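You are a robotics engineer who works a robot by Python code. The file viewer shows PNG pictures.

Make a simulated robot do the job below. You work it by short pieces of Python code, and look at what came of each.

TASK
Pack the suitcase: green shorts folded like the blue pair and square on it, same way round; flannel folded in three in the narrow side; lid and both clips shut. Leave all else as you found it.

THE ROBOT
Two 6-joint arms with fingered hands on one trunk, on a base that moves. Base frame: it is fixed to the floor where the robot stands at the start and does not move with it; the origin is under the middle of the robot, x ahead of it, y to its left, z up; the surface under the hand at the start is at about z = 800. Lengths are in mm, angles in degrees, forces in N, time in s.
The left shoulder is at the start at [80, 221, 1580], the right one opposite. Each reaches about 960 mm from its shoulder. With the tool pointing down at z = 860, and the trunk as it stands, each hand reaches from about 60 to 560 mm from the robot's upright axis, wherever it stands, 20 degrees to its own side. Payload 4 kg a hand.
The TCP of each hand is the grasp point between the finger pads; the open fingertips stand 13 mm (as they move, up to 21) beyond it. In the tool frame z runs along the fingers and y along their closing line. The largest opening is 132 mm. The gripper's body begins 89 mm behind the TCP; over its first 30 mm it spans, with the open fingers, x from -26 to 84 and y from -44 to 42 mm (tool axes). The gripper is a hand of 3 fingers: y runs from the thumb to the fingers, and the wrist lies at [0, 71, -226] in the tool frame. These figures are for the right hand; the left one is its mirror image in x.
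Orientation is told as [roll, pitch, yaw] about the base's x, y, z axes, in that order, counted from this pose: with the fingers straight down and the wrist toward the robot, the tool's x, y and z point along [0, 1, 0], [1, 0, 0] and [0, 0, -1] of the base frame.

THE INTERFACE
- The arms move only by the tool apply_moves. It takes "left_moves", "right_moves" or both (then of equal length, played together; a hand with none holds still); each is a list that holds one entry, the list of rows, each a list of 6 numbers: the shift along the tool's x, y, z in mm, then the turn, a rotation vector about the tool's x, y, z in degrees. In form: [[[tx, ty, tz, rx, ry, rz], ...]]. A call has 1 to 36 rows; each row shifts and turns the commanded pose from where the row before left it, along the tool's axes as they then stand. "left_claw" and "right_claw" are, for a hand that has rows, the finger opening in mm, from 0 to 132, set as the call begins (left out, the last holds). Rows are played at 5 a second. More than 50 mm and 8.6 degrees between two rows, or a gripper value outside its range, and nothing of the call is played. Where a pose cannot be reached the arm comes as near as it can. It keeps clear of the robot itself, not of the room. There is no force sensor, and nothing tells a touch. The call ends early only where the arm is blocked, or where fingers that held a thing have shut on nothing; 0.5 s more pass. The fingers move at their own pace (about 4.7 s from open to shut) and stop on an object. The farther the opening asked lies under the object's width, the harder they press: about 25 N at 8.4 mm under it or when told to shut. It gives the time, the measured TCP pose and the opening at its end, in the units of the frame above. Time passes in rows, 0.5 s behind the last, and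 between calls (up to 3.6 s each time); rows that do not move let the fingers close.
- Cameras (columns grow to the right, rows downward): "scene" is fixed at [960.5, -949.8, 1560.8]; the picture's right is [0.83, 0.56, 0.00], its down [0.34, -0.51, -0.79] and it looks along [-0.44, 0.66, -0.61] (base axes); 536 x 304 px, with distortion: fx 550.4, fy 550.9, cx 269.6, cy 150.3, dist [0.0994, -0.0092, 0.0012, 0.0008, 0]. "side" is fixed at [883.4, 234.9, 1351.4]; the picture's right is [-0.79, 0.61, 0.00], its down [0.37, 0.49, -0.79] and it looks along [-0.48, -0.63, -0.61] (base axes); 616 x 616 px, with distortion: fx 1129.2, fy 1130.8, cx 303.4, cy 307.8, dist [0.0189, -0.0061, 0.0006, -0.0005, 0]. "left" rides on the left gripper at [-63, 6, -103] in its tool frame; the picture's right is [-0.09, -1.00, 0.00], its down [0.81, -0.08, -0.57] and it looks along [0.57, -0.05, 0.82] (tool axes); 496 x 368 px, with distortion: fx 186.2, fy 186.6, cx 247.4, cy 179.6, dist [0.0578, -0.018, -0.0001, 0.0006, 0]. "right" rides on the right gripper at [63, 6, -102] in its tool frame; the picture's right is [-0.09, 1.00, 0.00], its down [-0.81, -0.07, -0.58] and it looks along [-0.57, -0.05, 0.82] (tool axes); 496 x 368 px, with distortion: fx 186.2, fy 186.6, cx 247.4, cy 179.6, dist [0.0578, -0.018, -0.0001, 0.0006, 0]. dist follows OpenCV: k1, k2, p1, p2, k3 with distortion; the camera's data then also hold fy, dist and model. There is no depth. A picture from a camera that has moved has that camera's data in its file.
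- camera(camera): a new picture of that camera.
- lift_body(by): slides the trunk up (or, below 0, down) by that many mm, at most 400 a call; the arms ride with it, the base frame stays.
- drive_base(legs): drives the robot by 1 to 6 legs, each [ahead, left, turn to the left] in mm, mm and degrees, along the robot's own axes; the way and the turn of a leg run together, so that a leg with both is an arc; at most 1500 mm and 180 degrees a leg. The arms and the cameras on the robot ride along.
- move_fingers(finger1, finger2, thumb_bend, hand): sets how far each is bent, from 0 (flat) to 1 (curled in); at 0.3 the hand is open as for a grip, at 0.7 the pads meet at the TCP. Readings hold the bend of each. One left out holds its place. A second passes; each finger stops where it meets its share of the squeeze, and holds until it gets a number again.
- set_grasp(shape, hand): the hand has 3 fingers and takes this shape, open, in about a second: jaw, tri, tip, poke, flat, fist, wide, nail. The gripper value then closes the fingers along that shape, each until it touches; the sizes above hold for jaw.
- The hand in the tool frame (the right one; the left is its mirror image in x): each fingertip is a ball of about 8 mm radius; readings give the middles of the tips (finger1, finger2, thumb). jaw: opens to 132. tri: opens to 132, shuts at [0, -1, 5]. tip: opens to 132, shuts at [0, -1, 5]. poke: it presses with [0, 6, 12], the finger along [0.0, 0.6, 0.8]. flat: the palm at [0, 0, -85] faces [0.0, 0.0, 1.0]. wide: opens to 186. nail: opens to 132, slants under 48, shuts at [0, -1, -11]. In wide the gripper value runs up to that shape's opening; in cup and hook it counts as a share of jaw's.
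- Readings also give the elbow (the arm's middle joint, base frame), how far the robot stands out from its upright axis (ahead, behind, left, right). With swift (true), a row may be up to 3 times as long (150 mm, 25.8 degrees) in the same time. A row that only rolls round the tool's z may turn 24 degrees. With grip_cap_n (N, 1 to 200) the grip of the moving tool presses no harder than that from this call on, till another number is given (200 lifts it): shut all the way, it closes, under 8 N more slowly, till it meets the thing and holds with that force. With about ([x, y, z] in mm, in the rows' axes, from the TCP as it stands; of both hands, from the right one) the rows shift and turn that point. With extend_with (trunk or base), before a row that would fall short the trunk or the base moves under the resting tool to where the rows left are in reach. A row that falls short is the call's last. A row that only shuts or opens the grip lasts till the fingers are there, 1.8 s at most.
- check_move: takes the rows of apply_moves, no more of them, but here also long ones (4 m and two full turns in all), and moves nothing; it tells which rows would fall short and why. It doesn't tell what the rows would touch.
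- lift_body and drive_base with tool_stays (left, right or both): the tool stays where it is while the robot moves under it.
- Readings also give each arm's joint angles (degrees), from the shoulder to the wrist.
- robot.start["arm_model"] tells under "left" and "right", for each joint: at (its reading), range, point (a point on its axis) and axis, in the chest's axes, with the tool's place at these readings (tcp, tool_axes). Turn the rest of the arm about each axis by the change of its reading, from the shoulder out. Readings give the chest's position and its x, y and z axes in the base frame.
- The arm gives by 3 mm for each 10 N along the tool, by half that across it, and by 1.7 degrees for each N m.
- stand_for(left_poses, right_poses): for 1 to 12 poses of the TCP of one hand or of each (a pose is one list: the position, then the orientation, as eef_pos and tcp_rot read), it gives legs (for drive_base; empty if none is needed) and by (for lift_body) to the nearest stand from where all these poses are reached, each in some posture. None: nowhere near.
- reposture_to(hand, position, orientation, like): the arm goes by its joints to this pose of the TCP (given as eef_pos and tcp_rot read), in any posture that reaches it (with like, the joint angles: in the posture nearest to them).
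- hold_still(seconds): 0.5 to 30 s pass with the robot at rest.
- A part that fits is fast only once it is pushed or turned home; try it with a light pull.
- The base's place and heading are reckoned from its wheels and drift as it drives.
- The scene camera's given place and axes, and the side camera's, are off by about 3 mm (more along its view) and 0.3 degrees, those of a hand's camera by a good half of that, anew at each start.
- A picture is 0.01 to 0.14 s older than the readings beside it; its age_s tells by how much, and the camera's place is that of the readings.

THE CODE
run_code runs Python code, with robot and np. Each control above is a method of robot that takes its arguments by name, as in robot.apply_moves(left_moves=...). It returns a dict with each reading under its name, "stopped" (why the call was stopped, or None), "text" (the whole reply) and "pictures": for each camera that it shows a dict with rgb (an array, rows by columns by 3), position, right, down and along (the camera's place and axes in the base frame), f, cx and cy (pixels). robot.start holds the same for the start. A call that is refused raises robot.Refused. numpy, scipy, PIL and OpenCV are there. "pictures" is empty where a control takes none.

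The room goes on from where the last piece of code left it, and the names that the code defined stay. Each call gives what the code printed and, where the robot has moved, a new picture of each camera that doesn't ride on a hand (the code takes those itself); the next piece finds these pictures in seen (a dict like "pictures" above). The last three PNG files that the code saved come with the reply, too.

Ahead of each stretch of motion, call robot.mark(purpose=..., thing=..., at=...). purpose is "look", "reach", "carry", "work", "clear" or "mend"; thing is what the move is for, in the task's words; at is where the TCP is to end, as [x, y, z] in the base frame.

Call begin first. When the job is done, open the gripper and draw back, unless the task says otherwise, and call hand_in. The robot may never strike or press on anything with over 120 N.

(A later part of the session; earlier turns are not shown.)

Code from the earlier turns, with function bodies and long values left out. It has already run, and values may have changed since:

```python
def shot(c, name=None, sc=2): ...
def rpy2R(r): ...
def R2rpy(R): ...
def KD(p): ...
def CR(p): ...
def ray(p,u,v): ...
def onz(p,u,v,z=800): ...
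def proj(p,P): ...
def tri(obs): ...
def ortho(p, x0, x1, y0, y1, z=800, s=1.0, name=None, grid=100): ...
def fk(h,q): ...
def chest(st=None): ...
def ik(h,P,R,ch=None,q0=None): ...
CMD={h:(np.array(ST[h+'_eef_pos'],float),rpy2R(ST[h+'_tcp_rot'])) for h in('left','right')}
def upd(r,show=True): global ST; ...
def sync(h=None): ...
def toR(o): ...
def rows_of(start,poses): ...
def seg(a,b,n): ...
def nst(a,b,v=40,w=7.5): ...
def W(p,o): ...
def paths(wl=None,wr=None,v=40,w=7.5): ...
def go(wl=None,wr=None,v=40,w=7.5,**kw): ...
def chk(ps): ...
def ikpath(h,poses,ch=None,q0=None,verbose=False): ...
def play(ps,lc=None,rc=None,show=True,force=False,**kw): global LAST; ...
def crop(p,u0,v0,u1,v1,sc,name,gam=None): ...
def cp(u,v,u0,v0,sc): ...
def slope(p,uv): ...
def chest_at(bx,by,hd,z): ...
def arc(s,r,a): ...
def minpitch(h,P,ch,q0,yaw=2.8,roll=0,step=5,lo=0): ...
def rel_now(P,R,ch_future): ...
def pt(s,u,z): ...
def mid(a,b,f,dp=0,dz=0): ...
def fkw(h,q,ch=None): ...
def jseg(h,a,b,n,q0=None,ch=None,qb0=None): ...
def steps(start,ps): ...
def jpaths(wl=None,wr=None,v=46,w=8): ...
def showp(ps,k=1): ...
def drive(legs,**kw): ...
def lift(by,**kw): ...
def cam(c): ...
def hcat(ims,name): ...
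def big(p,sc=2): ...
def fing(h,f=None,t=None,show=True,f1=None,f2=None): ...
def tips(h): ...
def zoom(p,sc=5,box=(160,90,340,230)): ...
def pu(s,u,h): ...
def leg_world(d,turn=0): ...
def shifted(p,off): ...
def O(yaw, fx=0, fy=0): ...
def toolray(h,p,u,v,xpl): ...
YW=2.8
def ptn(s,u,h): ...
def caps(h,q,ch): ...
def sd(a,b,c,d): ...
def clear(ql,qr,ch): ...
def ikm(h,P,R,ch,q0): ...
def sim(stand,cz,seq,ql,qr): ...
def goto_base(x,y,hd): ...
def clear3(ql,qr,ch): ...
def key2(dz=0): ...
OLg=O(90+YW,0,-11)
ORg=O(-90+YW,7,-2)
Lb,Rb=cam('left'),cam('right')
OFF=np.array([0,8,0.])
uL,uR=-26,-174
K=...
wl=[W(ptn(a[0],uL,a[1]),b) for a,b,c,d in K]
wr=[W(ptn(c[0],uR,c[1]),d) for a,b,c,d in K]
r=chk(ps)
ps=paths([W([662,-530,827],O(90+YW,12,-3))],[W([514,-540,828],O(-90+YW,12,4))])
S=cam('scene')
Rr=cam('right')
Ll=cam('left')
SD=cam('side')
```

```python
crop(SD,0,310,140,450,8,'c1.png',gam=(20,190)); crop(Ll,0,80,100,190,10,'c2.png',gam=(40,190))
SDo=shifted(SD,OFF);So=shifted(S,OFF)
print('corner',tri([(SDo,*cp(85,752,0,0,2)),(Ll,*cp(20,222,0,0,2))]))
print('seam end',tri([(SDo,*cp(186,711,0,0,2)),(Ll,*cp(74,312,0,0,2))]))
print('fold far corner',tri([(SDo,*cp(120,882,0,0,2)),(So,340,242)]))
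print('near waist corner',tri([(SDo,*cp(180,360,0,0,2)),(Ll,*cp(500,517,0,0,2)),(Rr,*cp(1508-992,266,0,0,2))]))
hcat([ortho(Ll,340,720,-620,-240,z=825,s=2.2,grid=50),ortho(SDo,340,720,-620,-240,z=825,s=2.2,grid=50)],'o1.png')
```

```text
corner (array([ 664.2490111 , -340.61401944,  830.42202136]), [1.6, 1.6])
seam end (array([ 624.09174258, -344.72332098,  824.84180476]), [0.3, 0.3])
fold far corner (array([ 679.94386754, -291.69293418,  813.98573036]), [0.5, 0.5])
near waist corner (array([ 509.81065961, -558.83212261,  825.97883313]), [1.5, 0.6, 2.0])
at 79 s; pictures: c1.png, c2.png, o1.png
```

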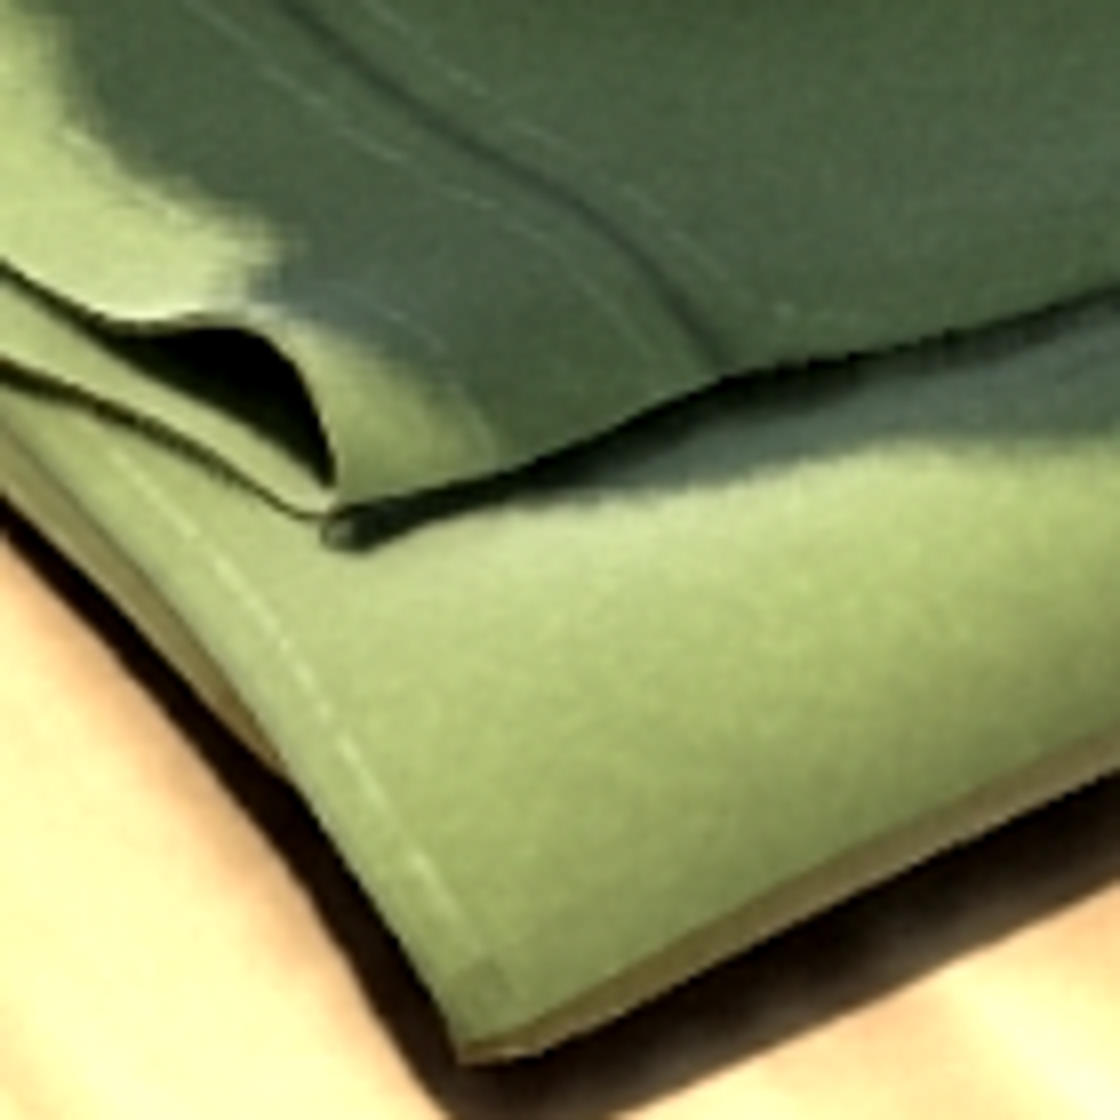

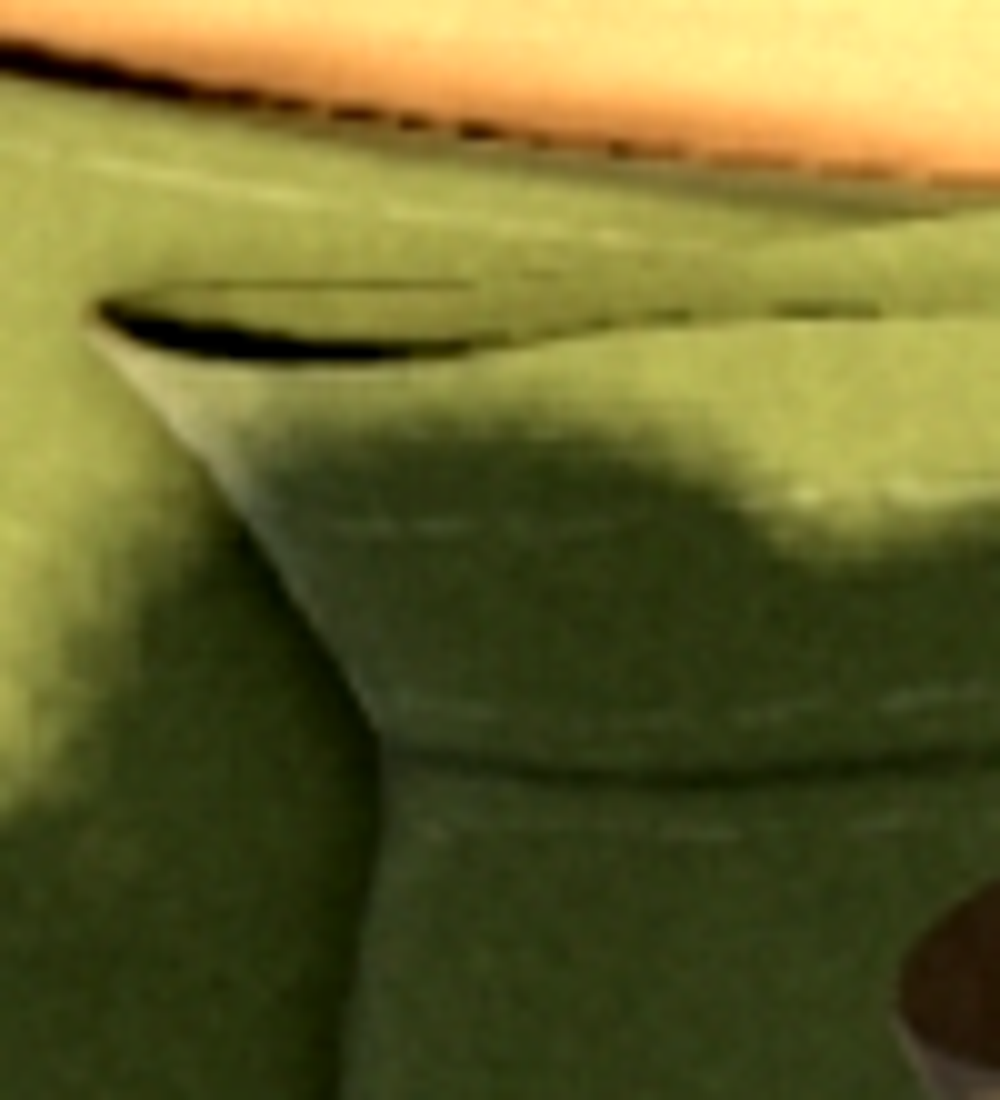

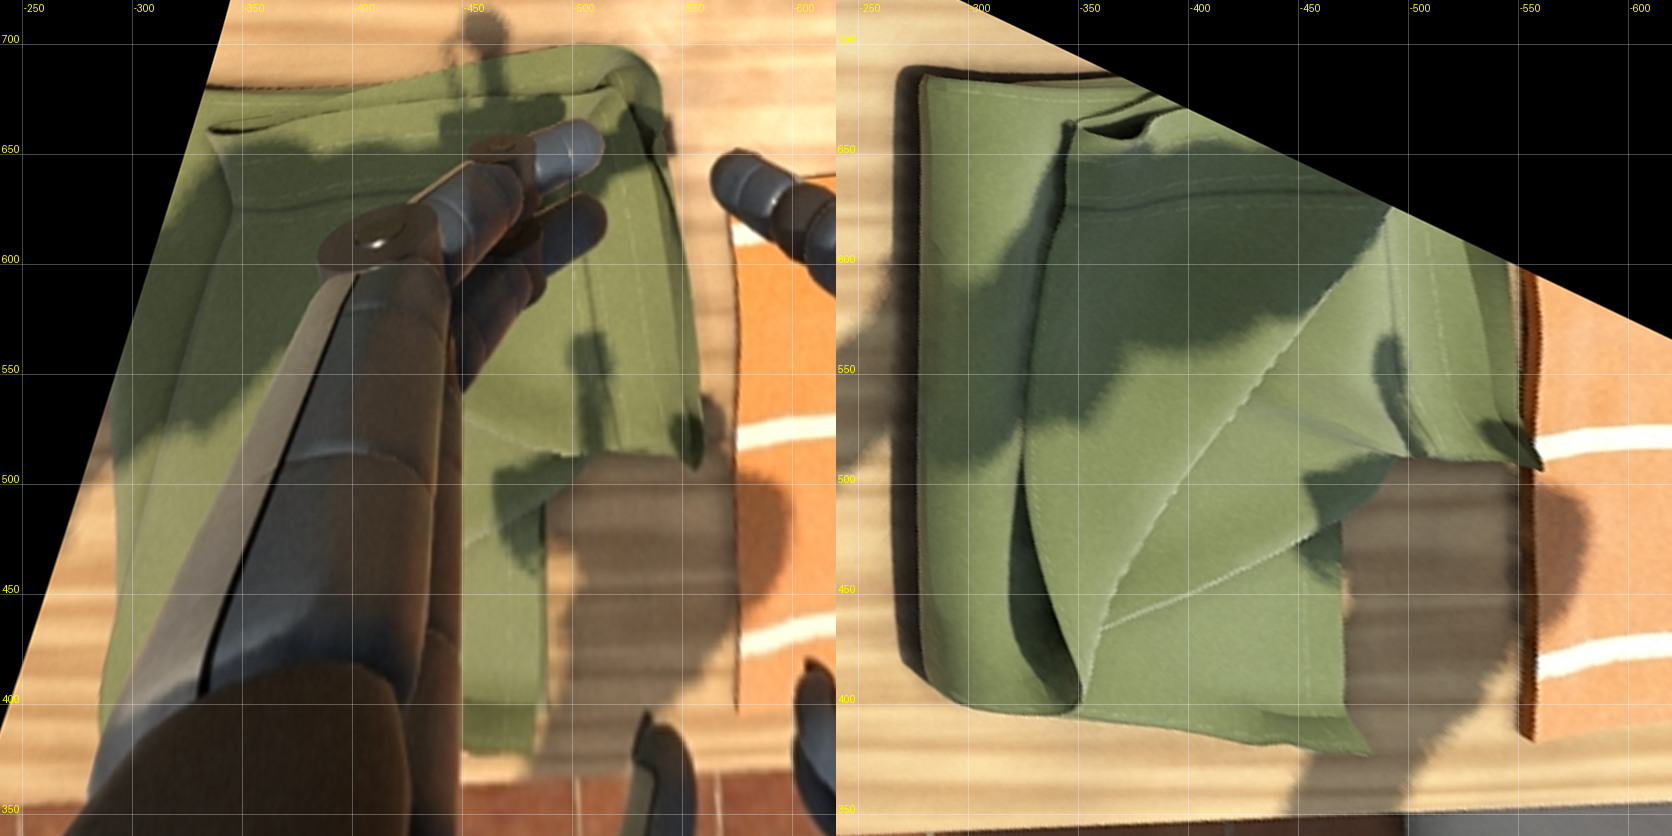

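```python
robot.mark(purpose='mend',thing='green shorts (turned-back waist corner)',at=[644,-354,835])
OLm=O(90+3,2,-1)
wl=[W([650,-400,895],O(93,6,-2)),W([644,-354,862],OLm)]
wr=[W([400,-620,915],O(-90+YW,12,4)),W([350,-650,925],O(-90+YW,12,4))]
ps=paths(wl,wr,v=[35,20])
arcL=[W([644,-354,835],OLm),W([640,-362,870],O(88,5,0)),W([618,-395,912],O(72,10,0)),W([583,-442,925],O(48,14,0)),W([548,-490,900],O(24,15,0)),W([526,-522,858],O(8,15,0)),W([518,-531,832],O(3,14,0))]
r=robot.check_move(left_moves=[rows_of(CMD['left'],ps['left']+arcL)],right_moves=[rows_of(CMD['right'],ps['right']+[ps['right'][-1]]*len(arcL))]); print(r['text'])
if 'every row' in r['text']:
    play(ps,lc=34)
    Ll=cam('left');SD=cam('side'); tips('left')
    hcat([zoom(Ll),ortho(Ll,580,720,-430,-270,z=828,s=5,grid=20)],'c1.png')
```

```text
right hand would fall short: row 4, 5, 6, 7, 8, 9, 10, 11, 12, 13, 14 (row 4: joint 5 at its end (1 is at the shoulder); short by 31.0 mm and 0.0 degrees; no clear posture reaches the last pose from here; it does with the base 0.0 mm ahead and -100.0 to the left; it does with the tool turned by [-10.0, -11.0, -3.0] degrees about the base axes; with extend_with the robot looks for a place from which the rows are in reach)
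left fingertips at the last pose, as now bent (base frame): [[545.0, -542.0, 830.0], [543.0, -518.0, 830.0], [499.0, -533.0, 820.0]]
right fingertips at the last pose, as now bent (base frame): [[364.0, -670.0, 920.0], [340.0, -672.0, 915.0], [349.0, -627.0, 921.0]]
at 79 s; pictures: scene, side
```

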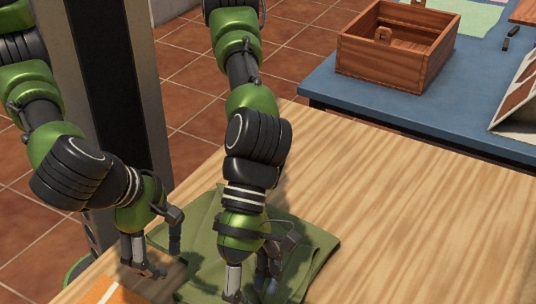

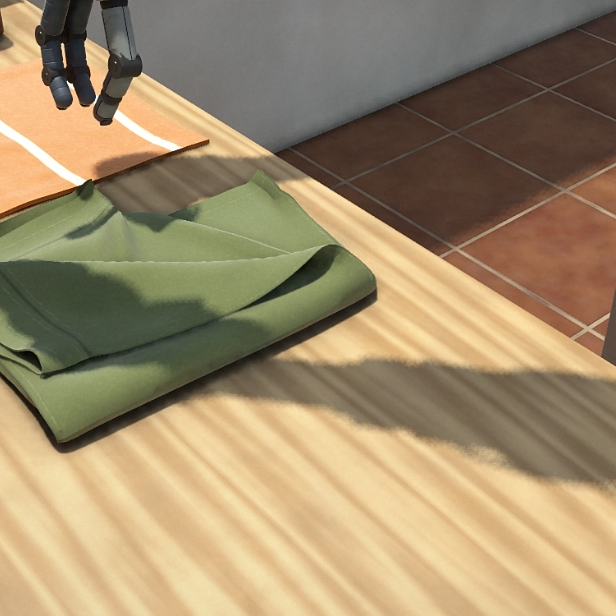

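```python
wr=[W([410,-620,900],O(-90+YW,12,-5)),W([370,-660,900],O(-90+YW,12,-12))]
ps=paths(wl,wr,v=[35,20])
r=robot.check_move(left_moves=[rows_of(CMD['left'],ps['left']+arcL)],right_moves=[rows_of(CMD['right'],ps['right']+[ps['right'][-1]]*len(arcL))]); print(r['text'])
if 'every row' in r['text']:
    play(ps,lc=34)
    Ll=cam('left');SD=cam('side'); tips('left')
    hcat([zoom(Ll),ortho(Ll,580,720,-430,-270,z=828,s=5,grid=20)],'c1.png')
```

```text
every row is in reach
left fingertips at the last pose, as now bent (base frame): [[545.0, -542.0, 830.0], [543.0, -518.0, 830.0], [499.0, -533.0, 820.0]]
right fingertips at the last pose, as now bent (base frame): [[383.0, -681.0, 901.0], [359.0, -683.0, 896.0], [370.0, -639.0, 890.0]]
TEXT ["left joints allow a turn about the tool's z of: [300.0, -40.0]", "right joints allow a turn about the tool's z of: [60.0, -10.0]"]
t 81.5 stopped None base [96.0, -244.8, -15.9] chest [97.7, -242.4, 1493.9]
  left [646.2, -353.2, 860.1] [-2.2, 0.9, 93.2] w 33.6 q [-13.9, 12.7, 0.0, 75.1, 35.9, -65.7, 113.5] dcmd [ 2.2  0.8 -1.9]
  right [369.7, -659.9, 898.8] [11.9, -12.2, -89.6] w 28.1 q [28.8, -13.4, 0.0, 111.4, 28.2, -109.7, 46.5] dcmd [-0.3  0.1 -1.2]
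left t 81.5 bend [0.6, 0.6, 0.6] w 33.6 tool [[-12.4, 24.7, 6.2], [11.6, 25.1, 5.0], [-0.1, -26.4, 4.0]] world [[657.4, -327.9, 854.0], [633.4, -328.9, 854.3], [647.9, -379.6, 856.5]] dcmd [ 2.2  0.8 -1.9]
at 81 s; pictures: scene, side, c1.png
```

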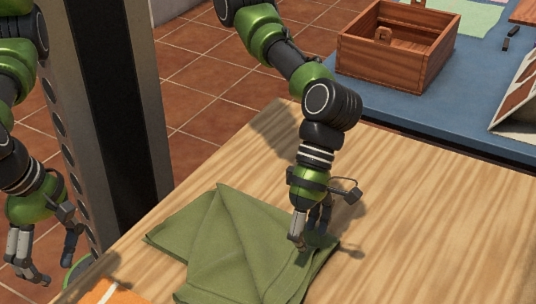

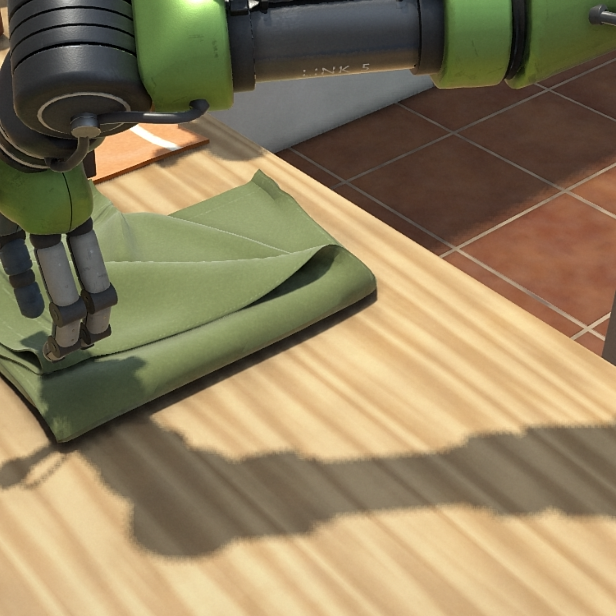

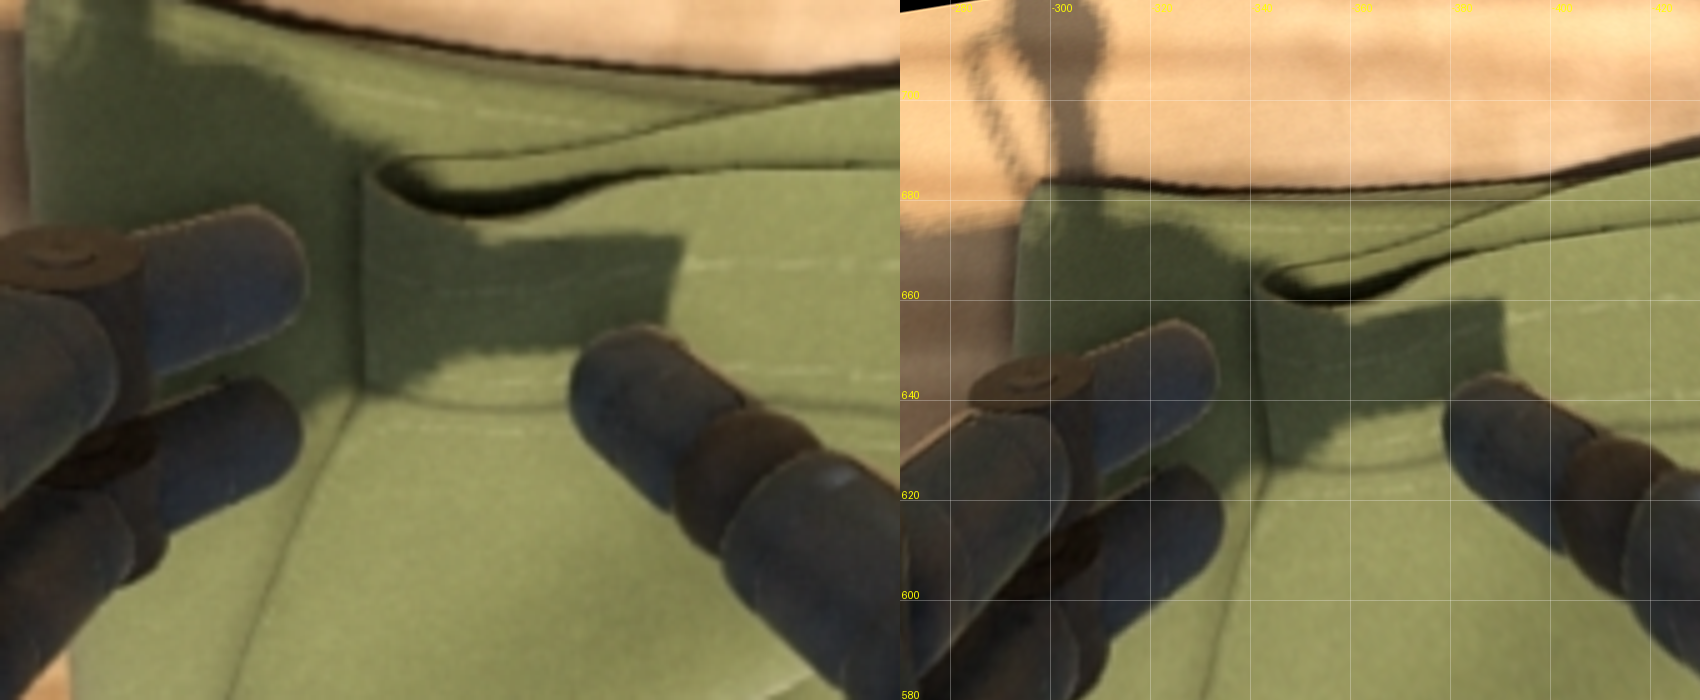

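```python
OLm=O(93,2,1)
go([W([643,-355,835.5],OLm)],v=10); tips('left')
A=cam('left');A2=cam('side')
play({'left':[CMD['left']]},lc=0); tips('left')
B=cam('left')
go([W([640,-361,868],O(88,5,0))],v=12); tips('left')
Ll=cam('left');SD=cam('side')
hcat([zoom(A,4),zoom(B,4),zoom(Ll,4)],'c1.png')
hcat([zoom(A2,5,(0,280,160,450)),zoom(SD,5,(0,280,160,450))],'c2.png')
```

```text
TEXT ["left joints allow a turn about the tool's z of: [130.0, -40.0]"]
t 82.5 stopped None base [96.0, -244.8, -15.9] chest [98.0, -242.5, 1493.9]
  left [645.1, -354.4, 834.2] [-2.0, -1.1, 93.2] w 33.6 q [-14.9, 14.2, 0.0, 69.0, 34.8, -62.4, 112.4] dcmd [ 2.1  0.6 -1.3]
  right [370.0, -660.0, 898.8] [11.9, -12.2, -89.6] w 28.1 q [28.8, -13.4, 0.0, 111.4, 28.2, -109.7, 46.5] dcmd [ 0.   0.  -1.2]
left t 82.5 bend [0.6, 0.6, 0.6] w 33.6 tool [[-12.4, 24.7, 6.2], [11.6, 25.1, 5.0], [-0.1, -26.4, 4.0]] world [[656.3, -328.9, 828.9], [632.3, -329.9, 829.3], [646.8, -380.7, 829.7]] dcmd [ 2.1  0.6 -1.3]
TEXT ["left joints allow a turn about the tool's z of: [130.0, -40.0]"]
t 84.8 stopped None base [96.0, -244.8, -15.9] chest [97.8, -242.4, 1493.9]
  left [644.9, -354.3, 834.4] [-2.1, -1.1, 93.2] w 0.0 q [-14.9, 14.2, 0.0, 69.1, 34.8, -62.5, 112.4] dcmd [ 1.9  0.7 -1.1]
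  right [369.9, -659.8, 898.8] [11.9, -12.2, -89.6] w 28.1 q [28.8, -13.4, 0.0, 111.4, 28.2, -109.7, 46.5] dcmd [-0.1  0.2 -1.2]
left t 84.8 bend [0.71, 0.71, 0.7] w 0.0 tool [[-11.9, 4.9, 6.9], [12.9, 5.0, 7.2], [0.2, -6.5, 5.0]] world [[656.7, -348.6, 828.0], [632.0, -349.9, 826.8], [645.2, -360.7, 829.3]] dcmd [ 1.9  0.7 -1.1]
TEXT ["left joints allow a turn about the tool's z of: [300.0, -40.0]"]
t 85.9 stopped None base [96.0, -244.8, -15.9] chest [97.6, -242.4, 1493.8]
  left [642.1, -360.4, 866.2] [-5.0, -0.4, 88.3] w 0.0 q [-15.7, 12.2, 0.0, 76.9, 34.3, -67.1, 110.6] dcmd [ 2.1  0.6 -1.8]
  right [369.8, -659.8, 898.8] [11.9, -12.2, -89.6] w 28.1 q [28.8, -13.4, 0.0, 111.4, 28.2, -109.7, 46.6] dcmd [-0.2  0.2 -1.2]
left t 85.9 bend [0.71, 0.71, 0.7] w 0.0 tool [[-11.9, 4.9, 6.9], [12.9, 5.0, 7.2], [0.2, -6.5, 5.0]] world [[654.7, -355.8, 860.4], [630.0, -355.0, 857.9], [642.1, -366.9, 861.2]] dcmd [ 2.1  0.6 -1.8]
at 86 s; pictures: scene, side, c2.png
```

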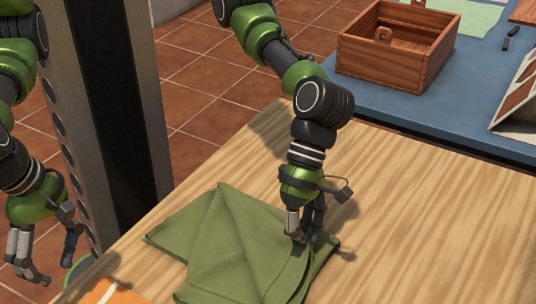

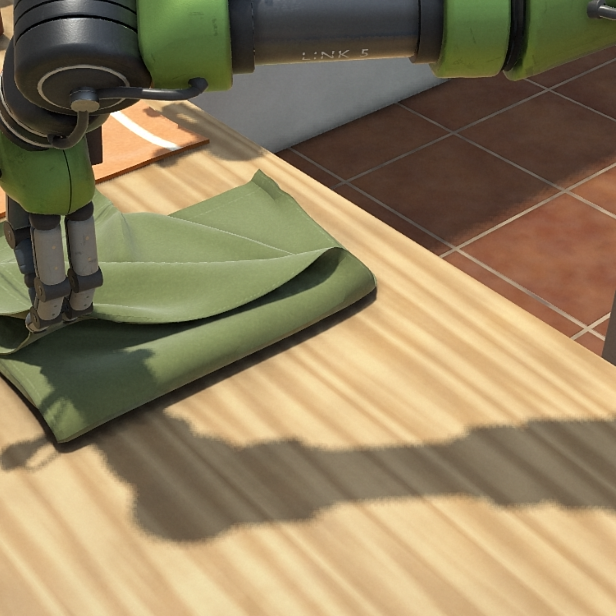

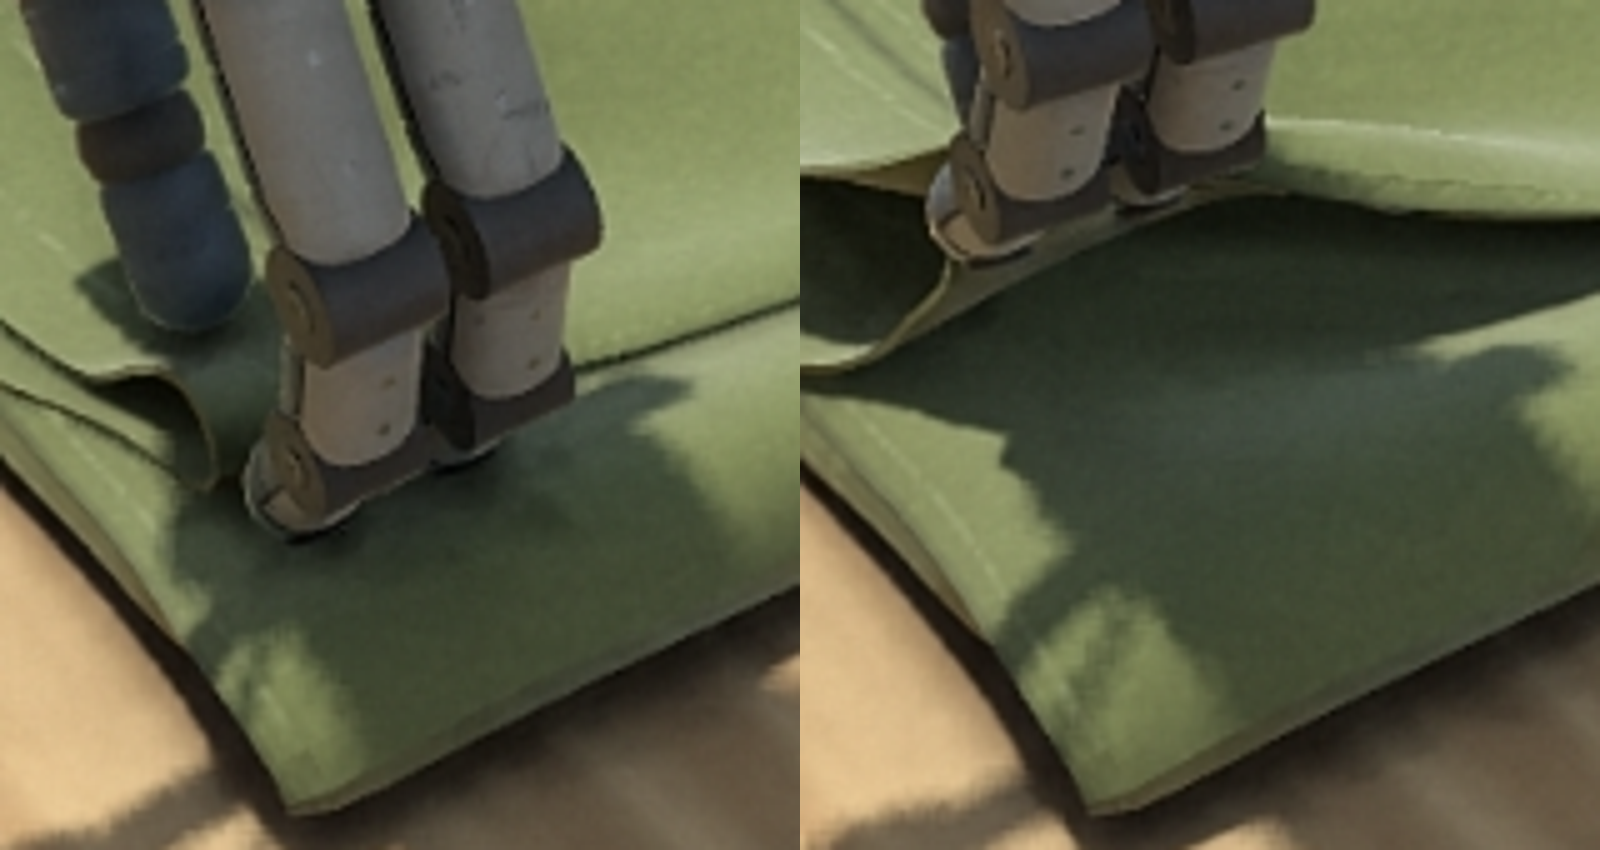

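```python
robot.mark(purpose='mend',thing='green shorts (turned-back waist corner)',at=[516,-532,832])
go([W([618,-395,914],O(72,10,0)),W([583,-442,928],O(48,14,0)),W([548,-490,903],O(24,15,0)),W([523,-525,858],O(6,15,0))],v=16,w=6)
tips('left')
Ll=cam('left');SD=cam('side');S=cam('scene')
big(Ll).save('c1.png'); crop(S,130,160,380,304,6,'c2.png')
hcat([ortho(Ll,340,720,-620,-240,z=818,s=2.2,grid=50),ortho(shifted(SD,OFF),340,720,-620,-240,z=818,s=2.2,grid=50)],'o1.png')
```

```text
TEXT ["left joints allow a turn about the tool's z of: [50.0, -100.0]"]
t 90.0 stopped None base [96.0, -244.8, -15.9] chest [97.7, -243.7, 1493.8]
  left [526.0, -525.6, 856.2] [-1.5, -14.9, 6.3] w 0.0 q [-41.3, 31.0, 0.0, 48.7, 22.9, -90.3, 60.7] dcmd [ 3.  -0.6 -1.8]
  right [369.8, -660.5, 898.5] [11.9, -12.1, -89.6] w 28.1 q [28.7, -13.4, 0.0, 111.4, 28.2, -109.7, 46.6] dcmd [-0.2 -0.5 -1.5]
left t 90.0 bend [0.71, 0.71, 0.7] w 0.0 tool [[-12.6, 3.7, 6.7], [12.9, 5.0, 7.2], [0.1, -5.4, 5.4]] world [[532.6, -537.7, 851.0], [531.3, -512.2, 850.2], [522.2, -526.1, 849.6]] dcmd [ 3.  -0.6 -1.8]
at 90 s; pictures: scene, side, c1.png, c2.png, o1.png
```

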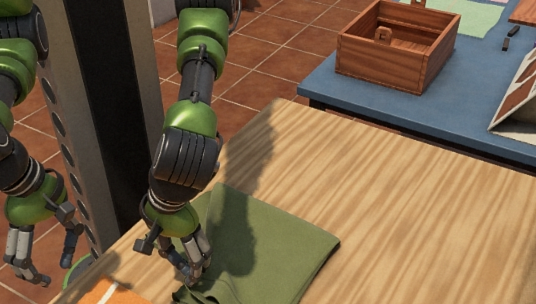

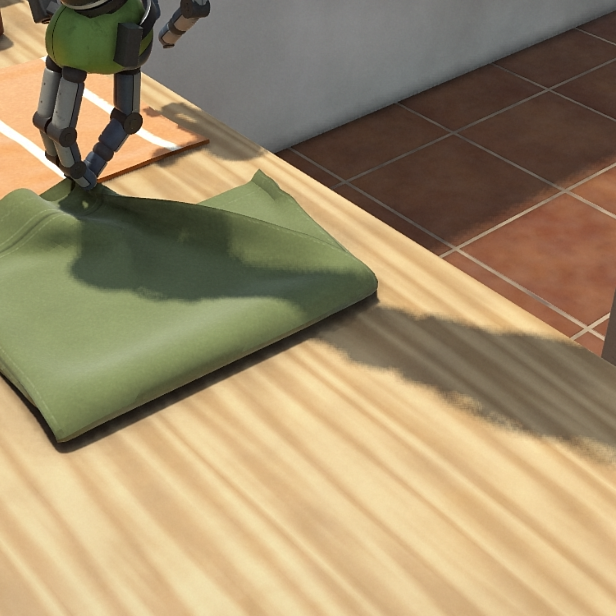

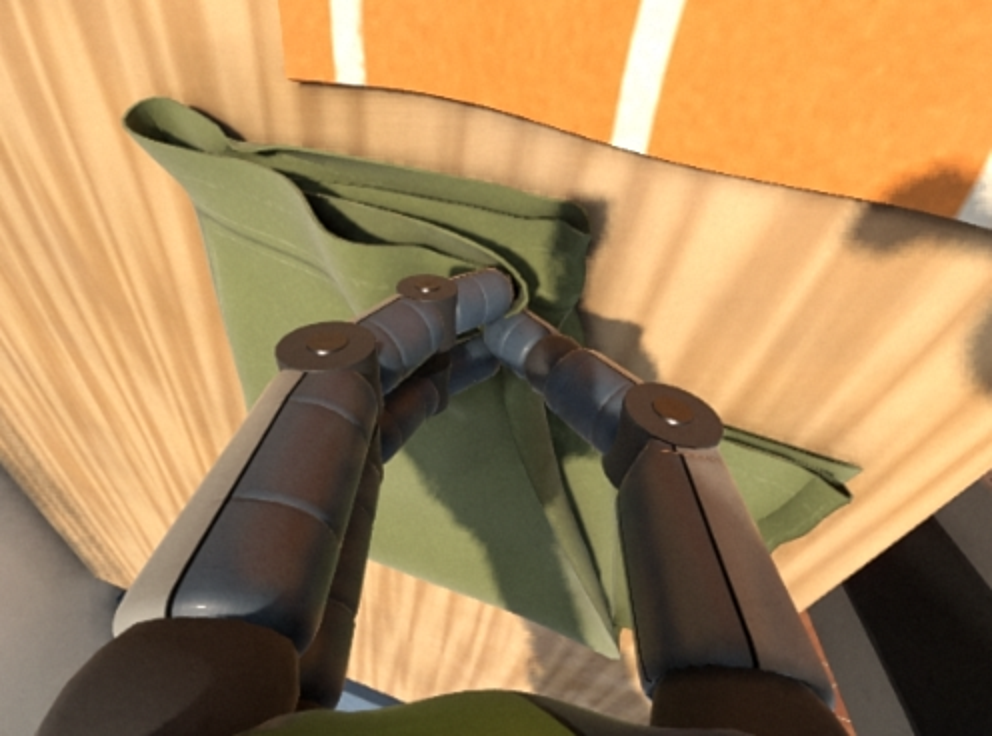

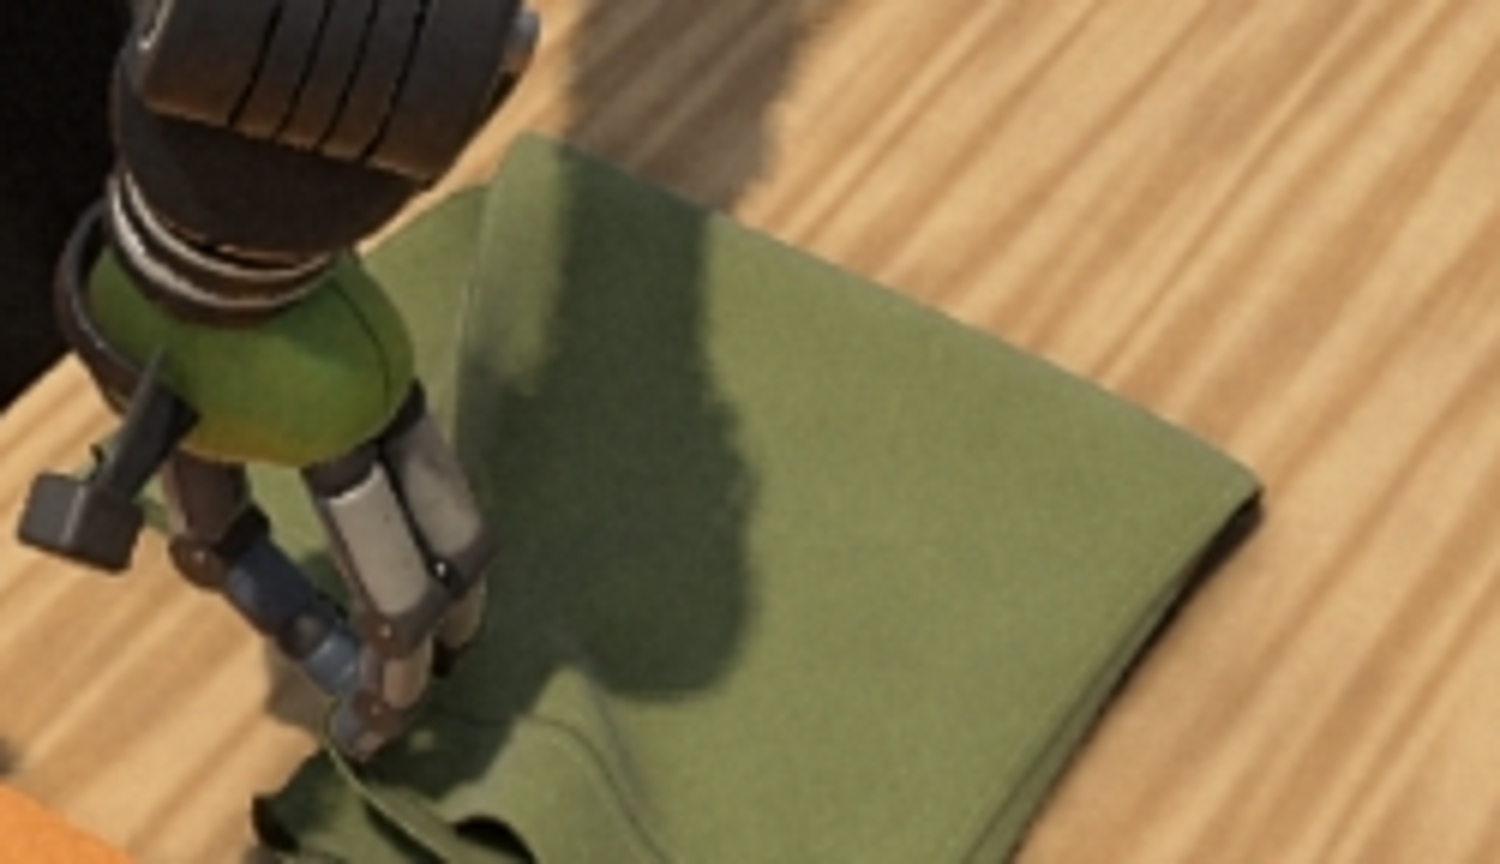

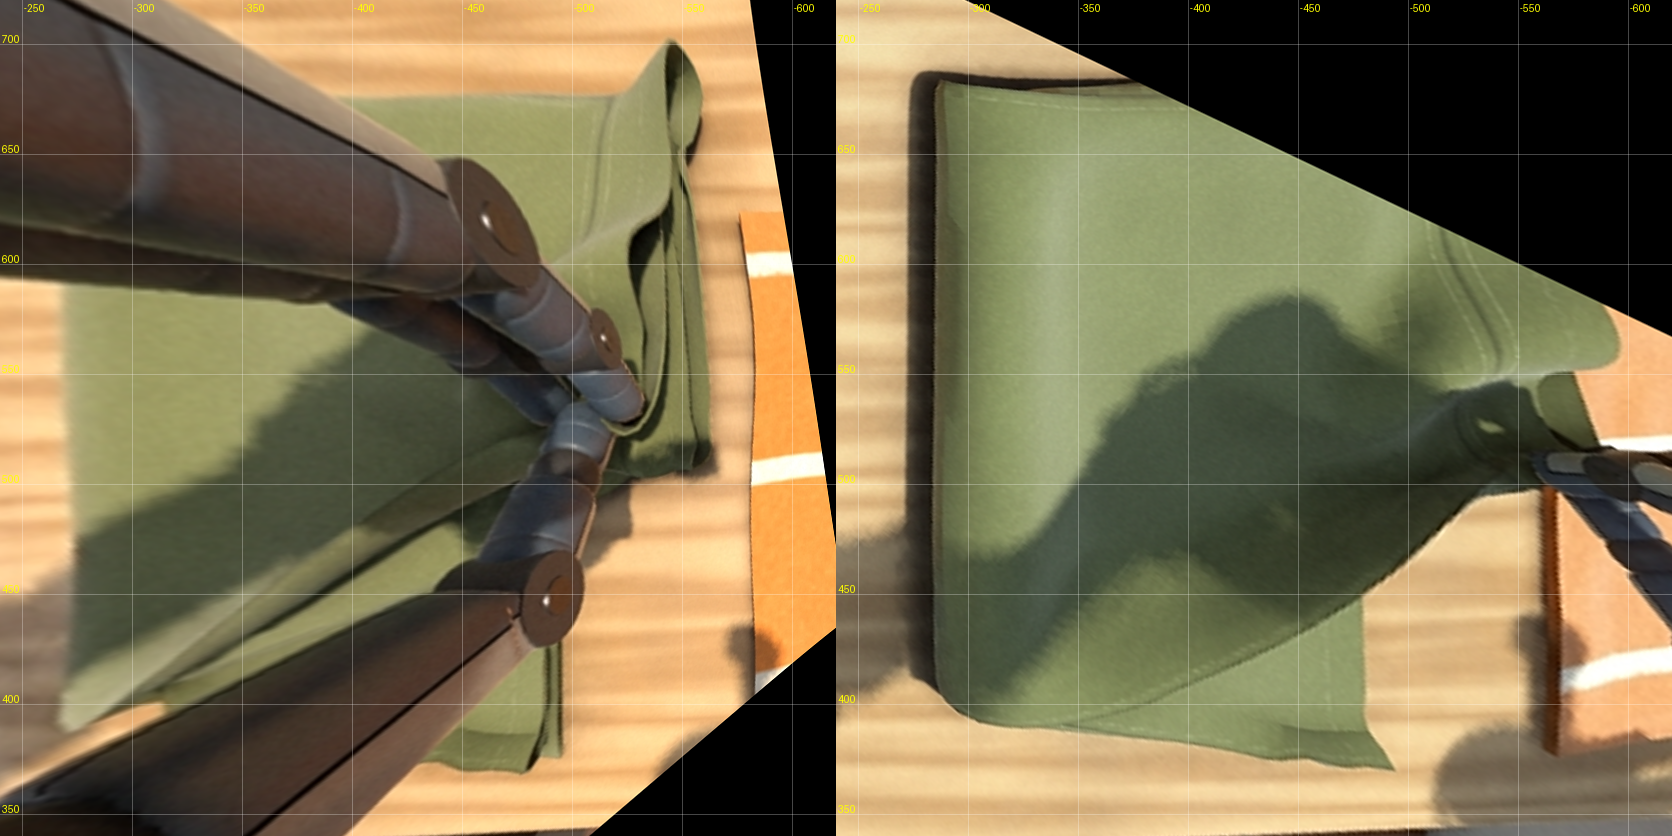

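```python
go([W([505,-534,845],O(4,15,0)),W([491,-539,831],O(3,14,0))],v=8)
tips('left')
Ll=cam('left');SD=cam('side');S=cam('scene')
big(Ll).save('c1.png'); crop(S,130,160,380,304,6,'c2.png')
hcat([ortho(Ll,340,720,-620,-240,z=818,s=2.2,grid=50),ortho(shifted(SD,OFF),340,720,-620,-240,z=818,s=2.2,grid=50)],'o1.png')
```

```text
TEXT ["left joints allow a turn about the tool's z of: [20.0, -100.0]"]
t 91.6 stopped None base [96.0, -244.8, -15.9] chest [97.6, -243.6, 1493.9]
  left [493.8, -539.5, 829.2] [-0.4, -14.0, 3.4] w 0.0 q [-44.7, 34.1, 0.0, 38.5, 23.5, -84.8, 59.0] dcmd [ 2.8 -0.5 -1.8]
  right [369.8, -660.4, 898.5] [11.9, -12.1, -89.6] w 28.1 q [28.7, -13.4, 0.0, 111.4, 28.2, -109.7, 46.6] dcmd [-0.2 -0.4 -1.5]
left t 91.6 bend [0.71, 0.71, 0.7] w 0.0 tool [[-12.6, 3.7, 6.7], [12.9, 5.0, 7.2], [0.1, -5.4, 5.4]] world [[499.7, -551.8, 823.7], [499.6, -526.3, 823.3], [489.9, -539.7, 822.7]] dcmd [ 2.8 -0.5 -1.8]
at 92 s; pictures: scene, side, c1.png, c2.png, o1.png
```

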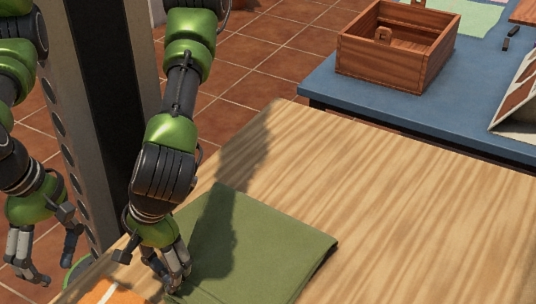

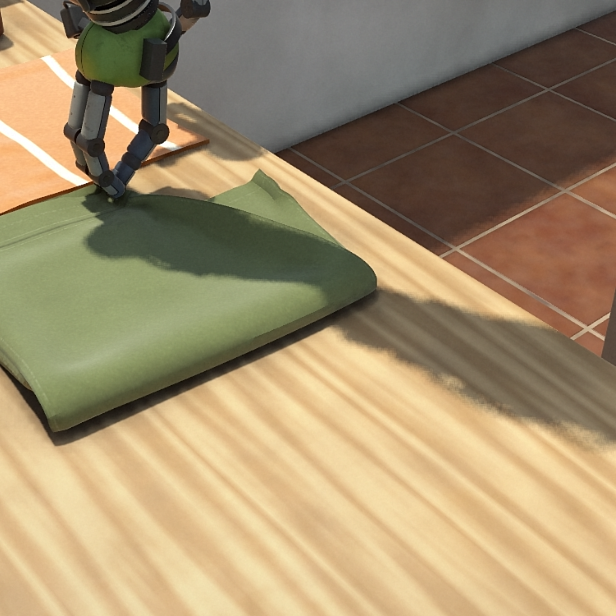

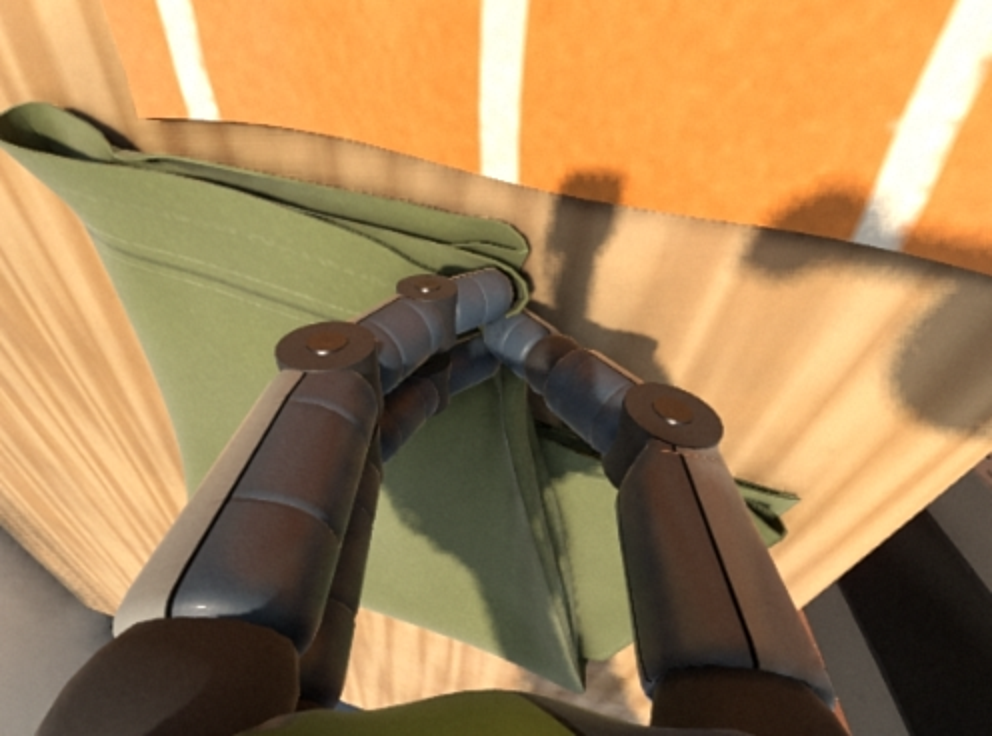

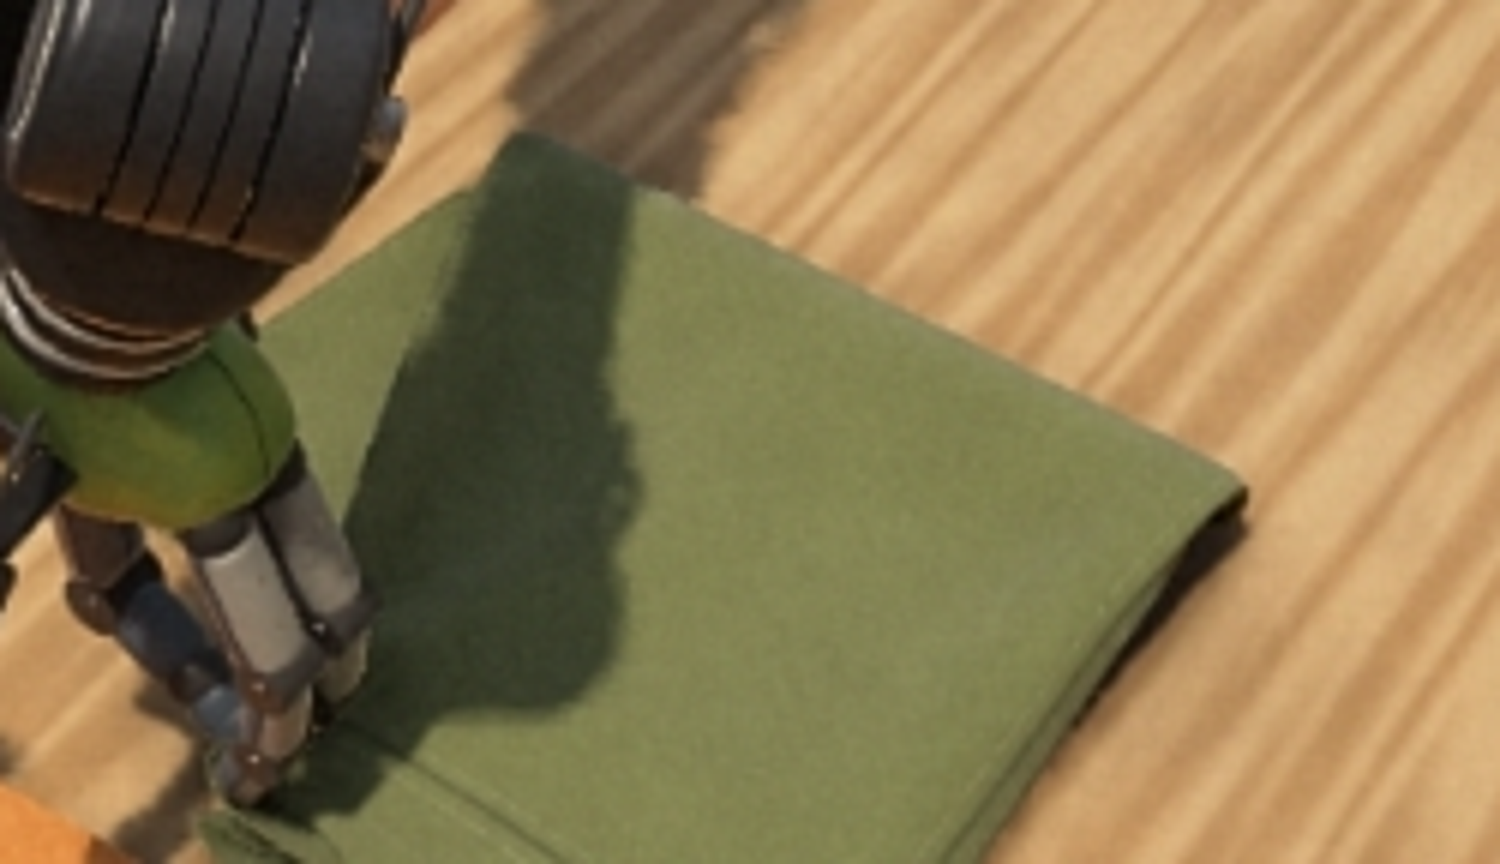

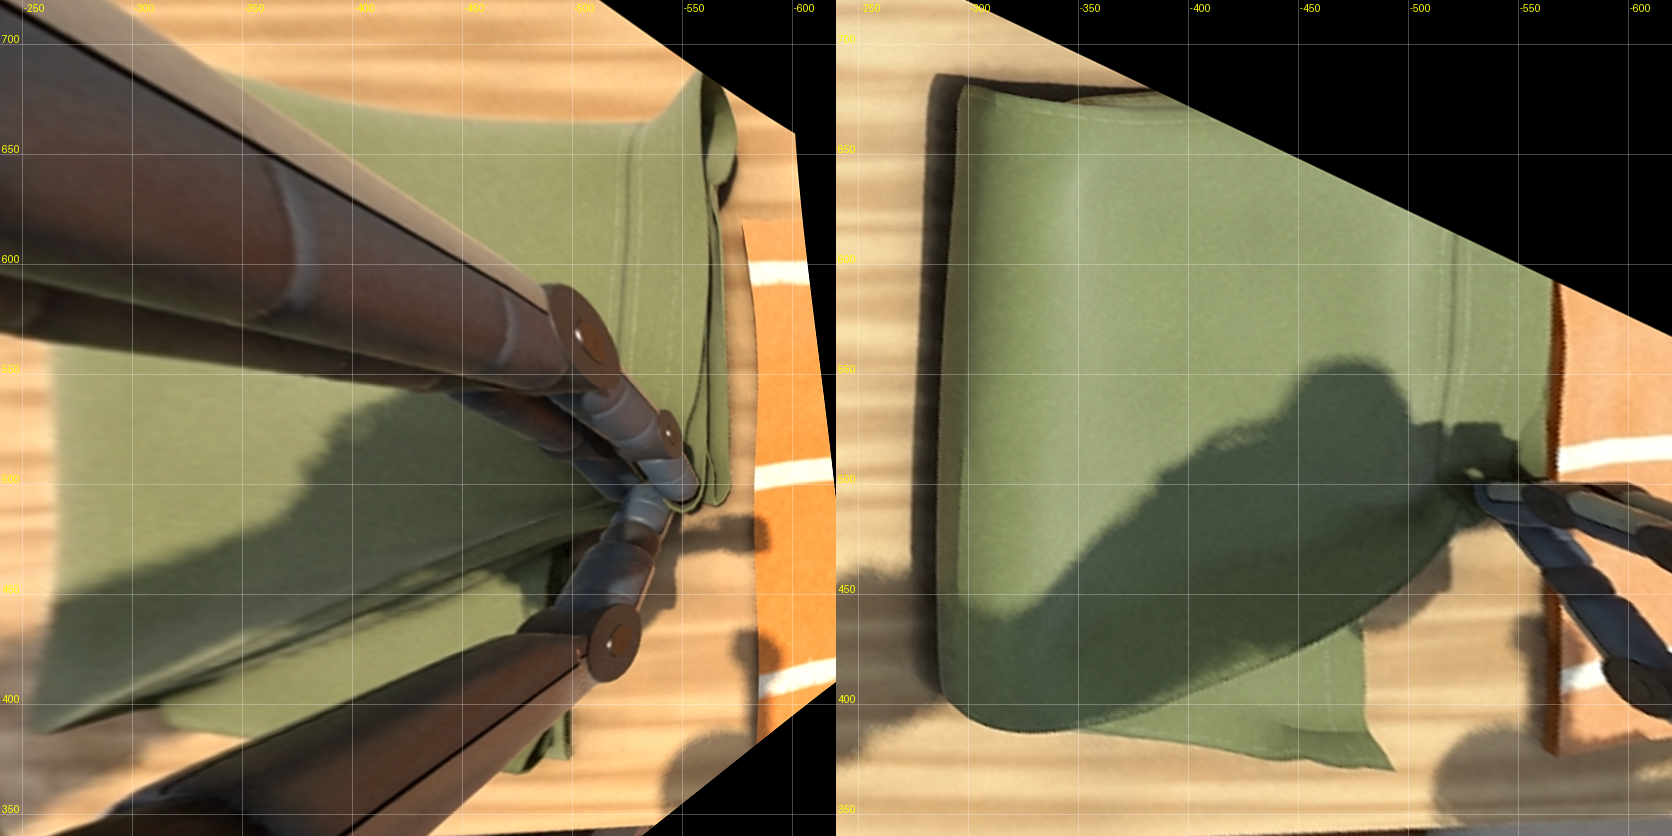

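```python
robot.mark(purpose='clear',thing='green shorts',at=[520,-480,900])
play({'left':[W([495,-537,831],O(3,12,0))]},lc=24)
go([W([494,-537,850],O(3,12,0)),W([520,-490,915],O(-5,14,-3))],v=[12,28])
Ll=cam('left');SD=cam('side');S=cam('scene')
big(Ll).save('c1.png'); crop(S,130,160,380,304,6,'c2.png')
hcat([ortho(shifted(S,OFF),340,720,-620,-240,z=820,s=2.2,grid=50),ortho(shifted(SD,OFF),340,720,-620,-240,z=820,s=2.2,grid=50)],'o1.png')
```

```text
TEXT ["left joints allow a turn about the tool's z of: [10.0, -100.0]"]
t 92.5 stopped None base [96.0, -244.8, -15.9] chest [97.7, -243.5, 1493.8]
  left [497.9, -537.9, 829.2] [-0.7, -12.3, 3.5] w 22.4 q [-43.6, 35.0, 0.0, 36.8, 24.8, -85.1, 57.5] dcmd [ 2.9 -0.9 -1.8]
  right [369.9, -660.4, 898.6] [11.9, -12.1, -89.6] w 28.1 q [28.7, -13.4, 0.0, 111.4, 28.2, -109.7, 46.6] dcmd [-0.1 -0.4 -1.4]
TEXT ["left joints allow a turn about the tool's z of: [20.0, -120.0]"]
t 94.3 stopped None base [96.0, -244.8, -15.9] chest [97.6, -242.8, 1493.8]
  left [523.0, -490.0, 912.8] [-1.7, -14.3, -4.9] w 24.5 q [-39.2, 23.4, 0.0, 70.4, 21.5, -108.5, 53.6] dcmd [ 3.   0.  -2.2]
  right [369.8, -660.2, 898.7] [11.9, -12.2, -89.6] w 28.1 q [28.8, -13.4, 0.0, 111.4, 28.2, -109.7, 46.5] dcmd [-0.2 -0.2 -1.3]
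at 94 s; pictures: scene, side, c1.png, c2.png, o1.png
```

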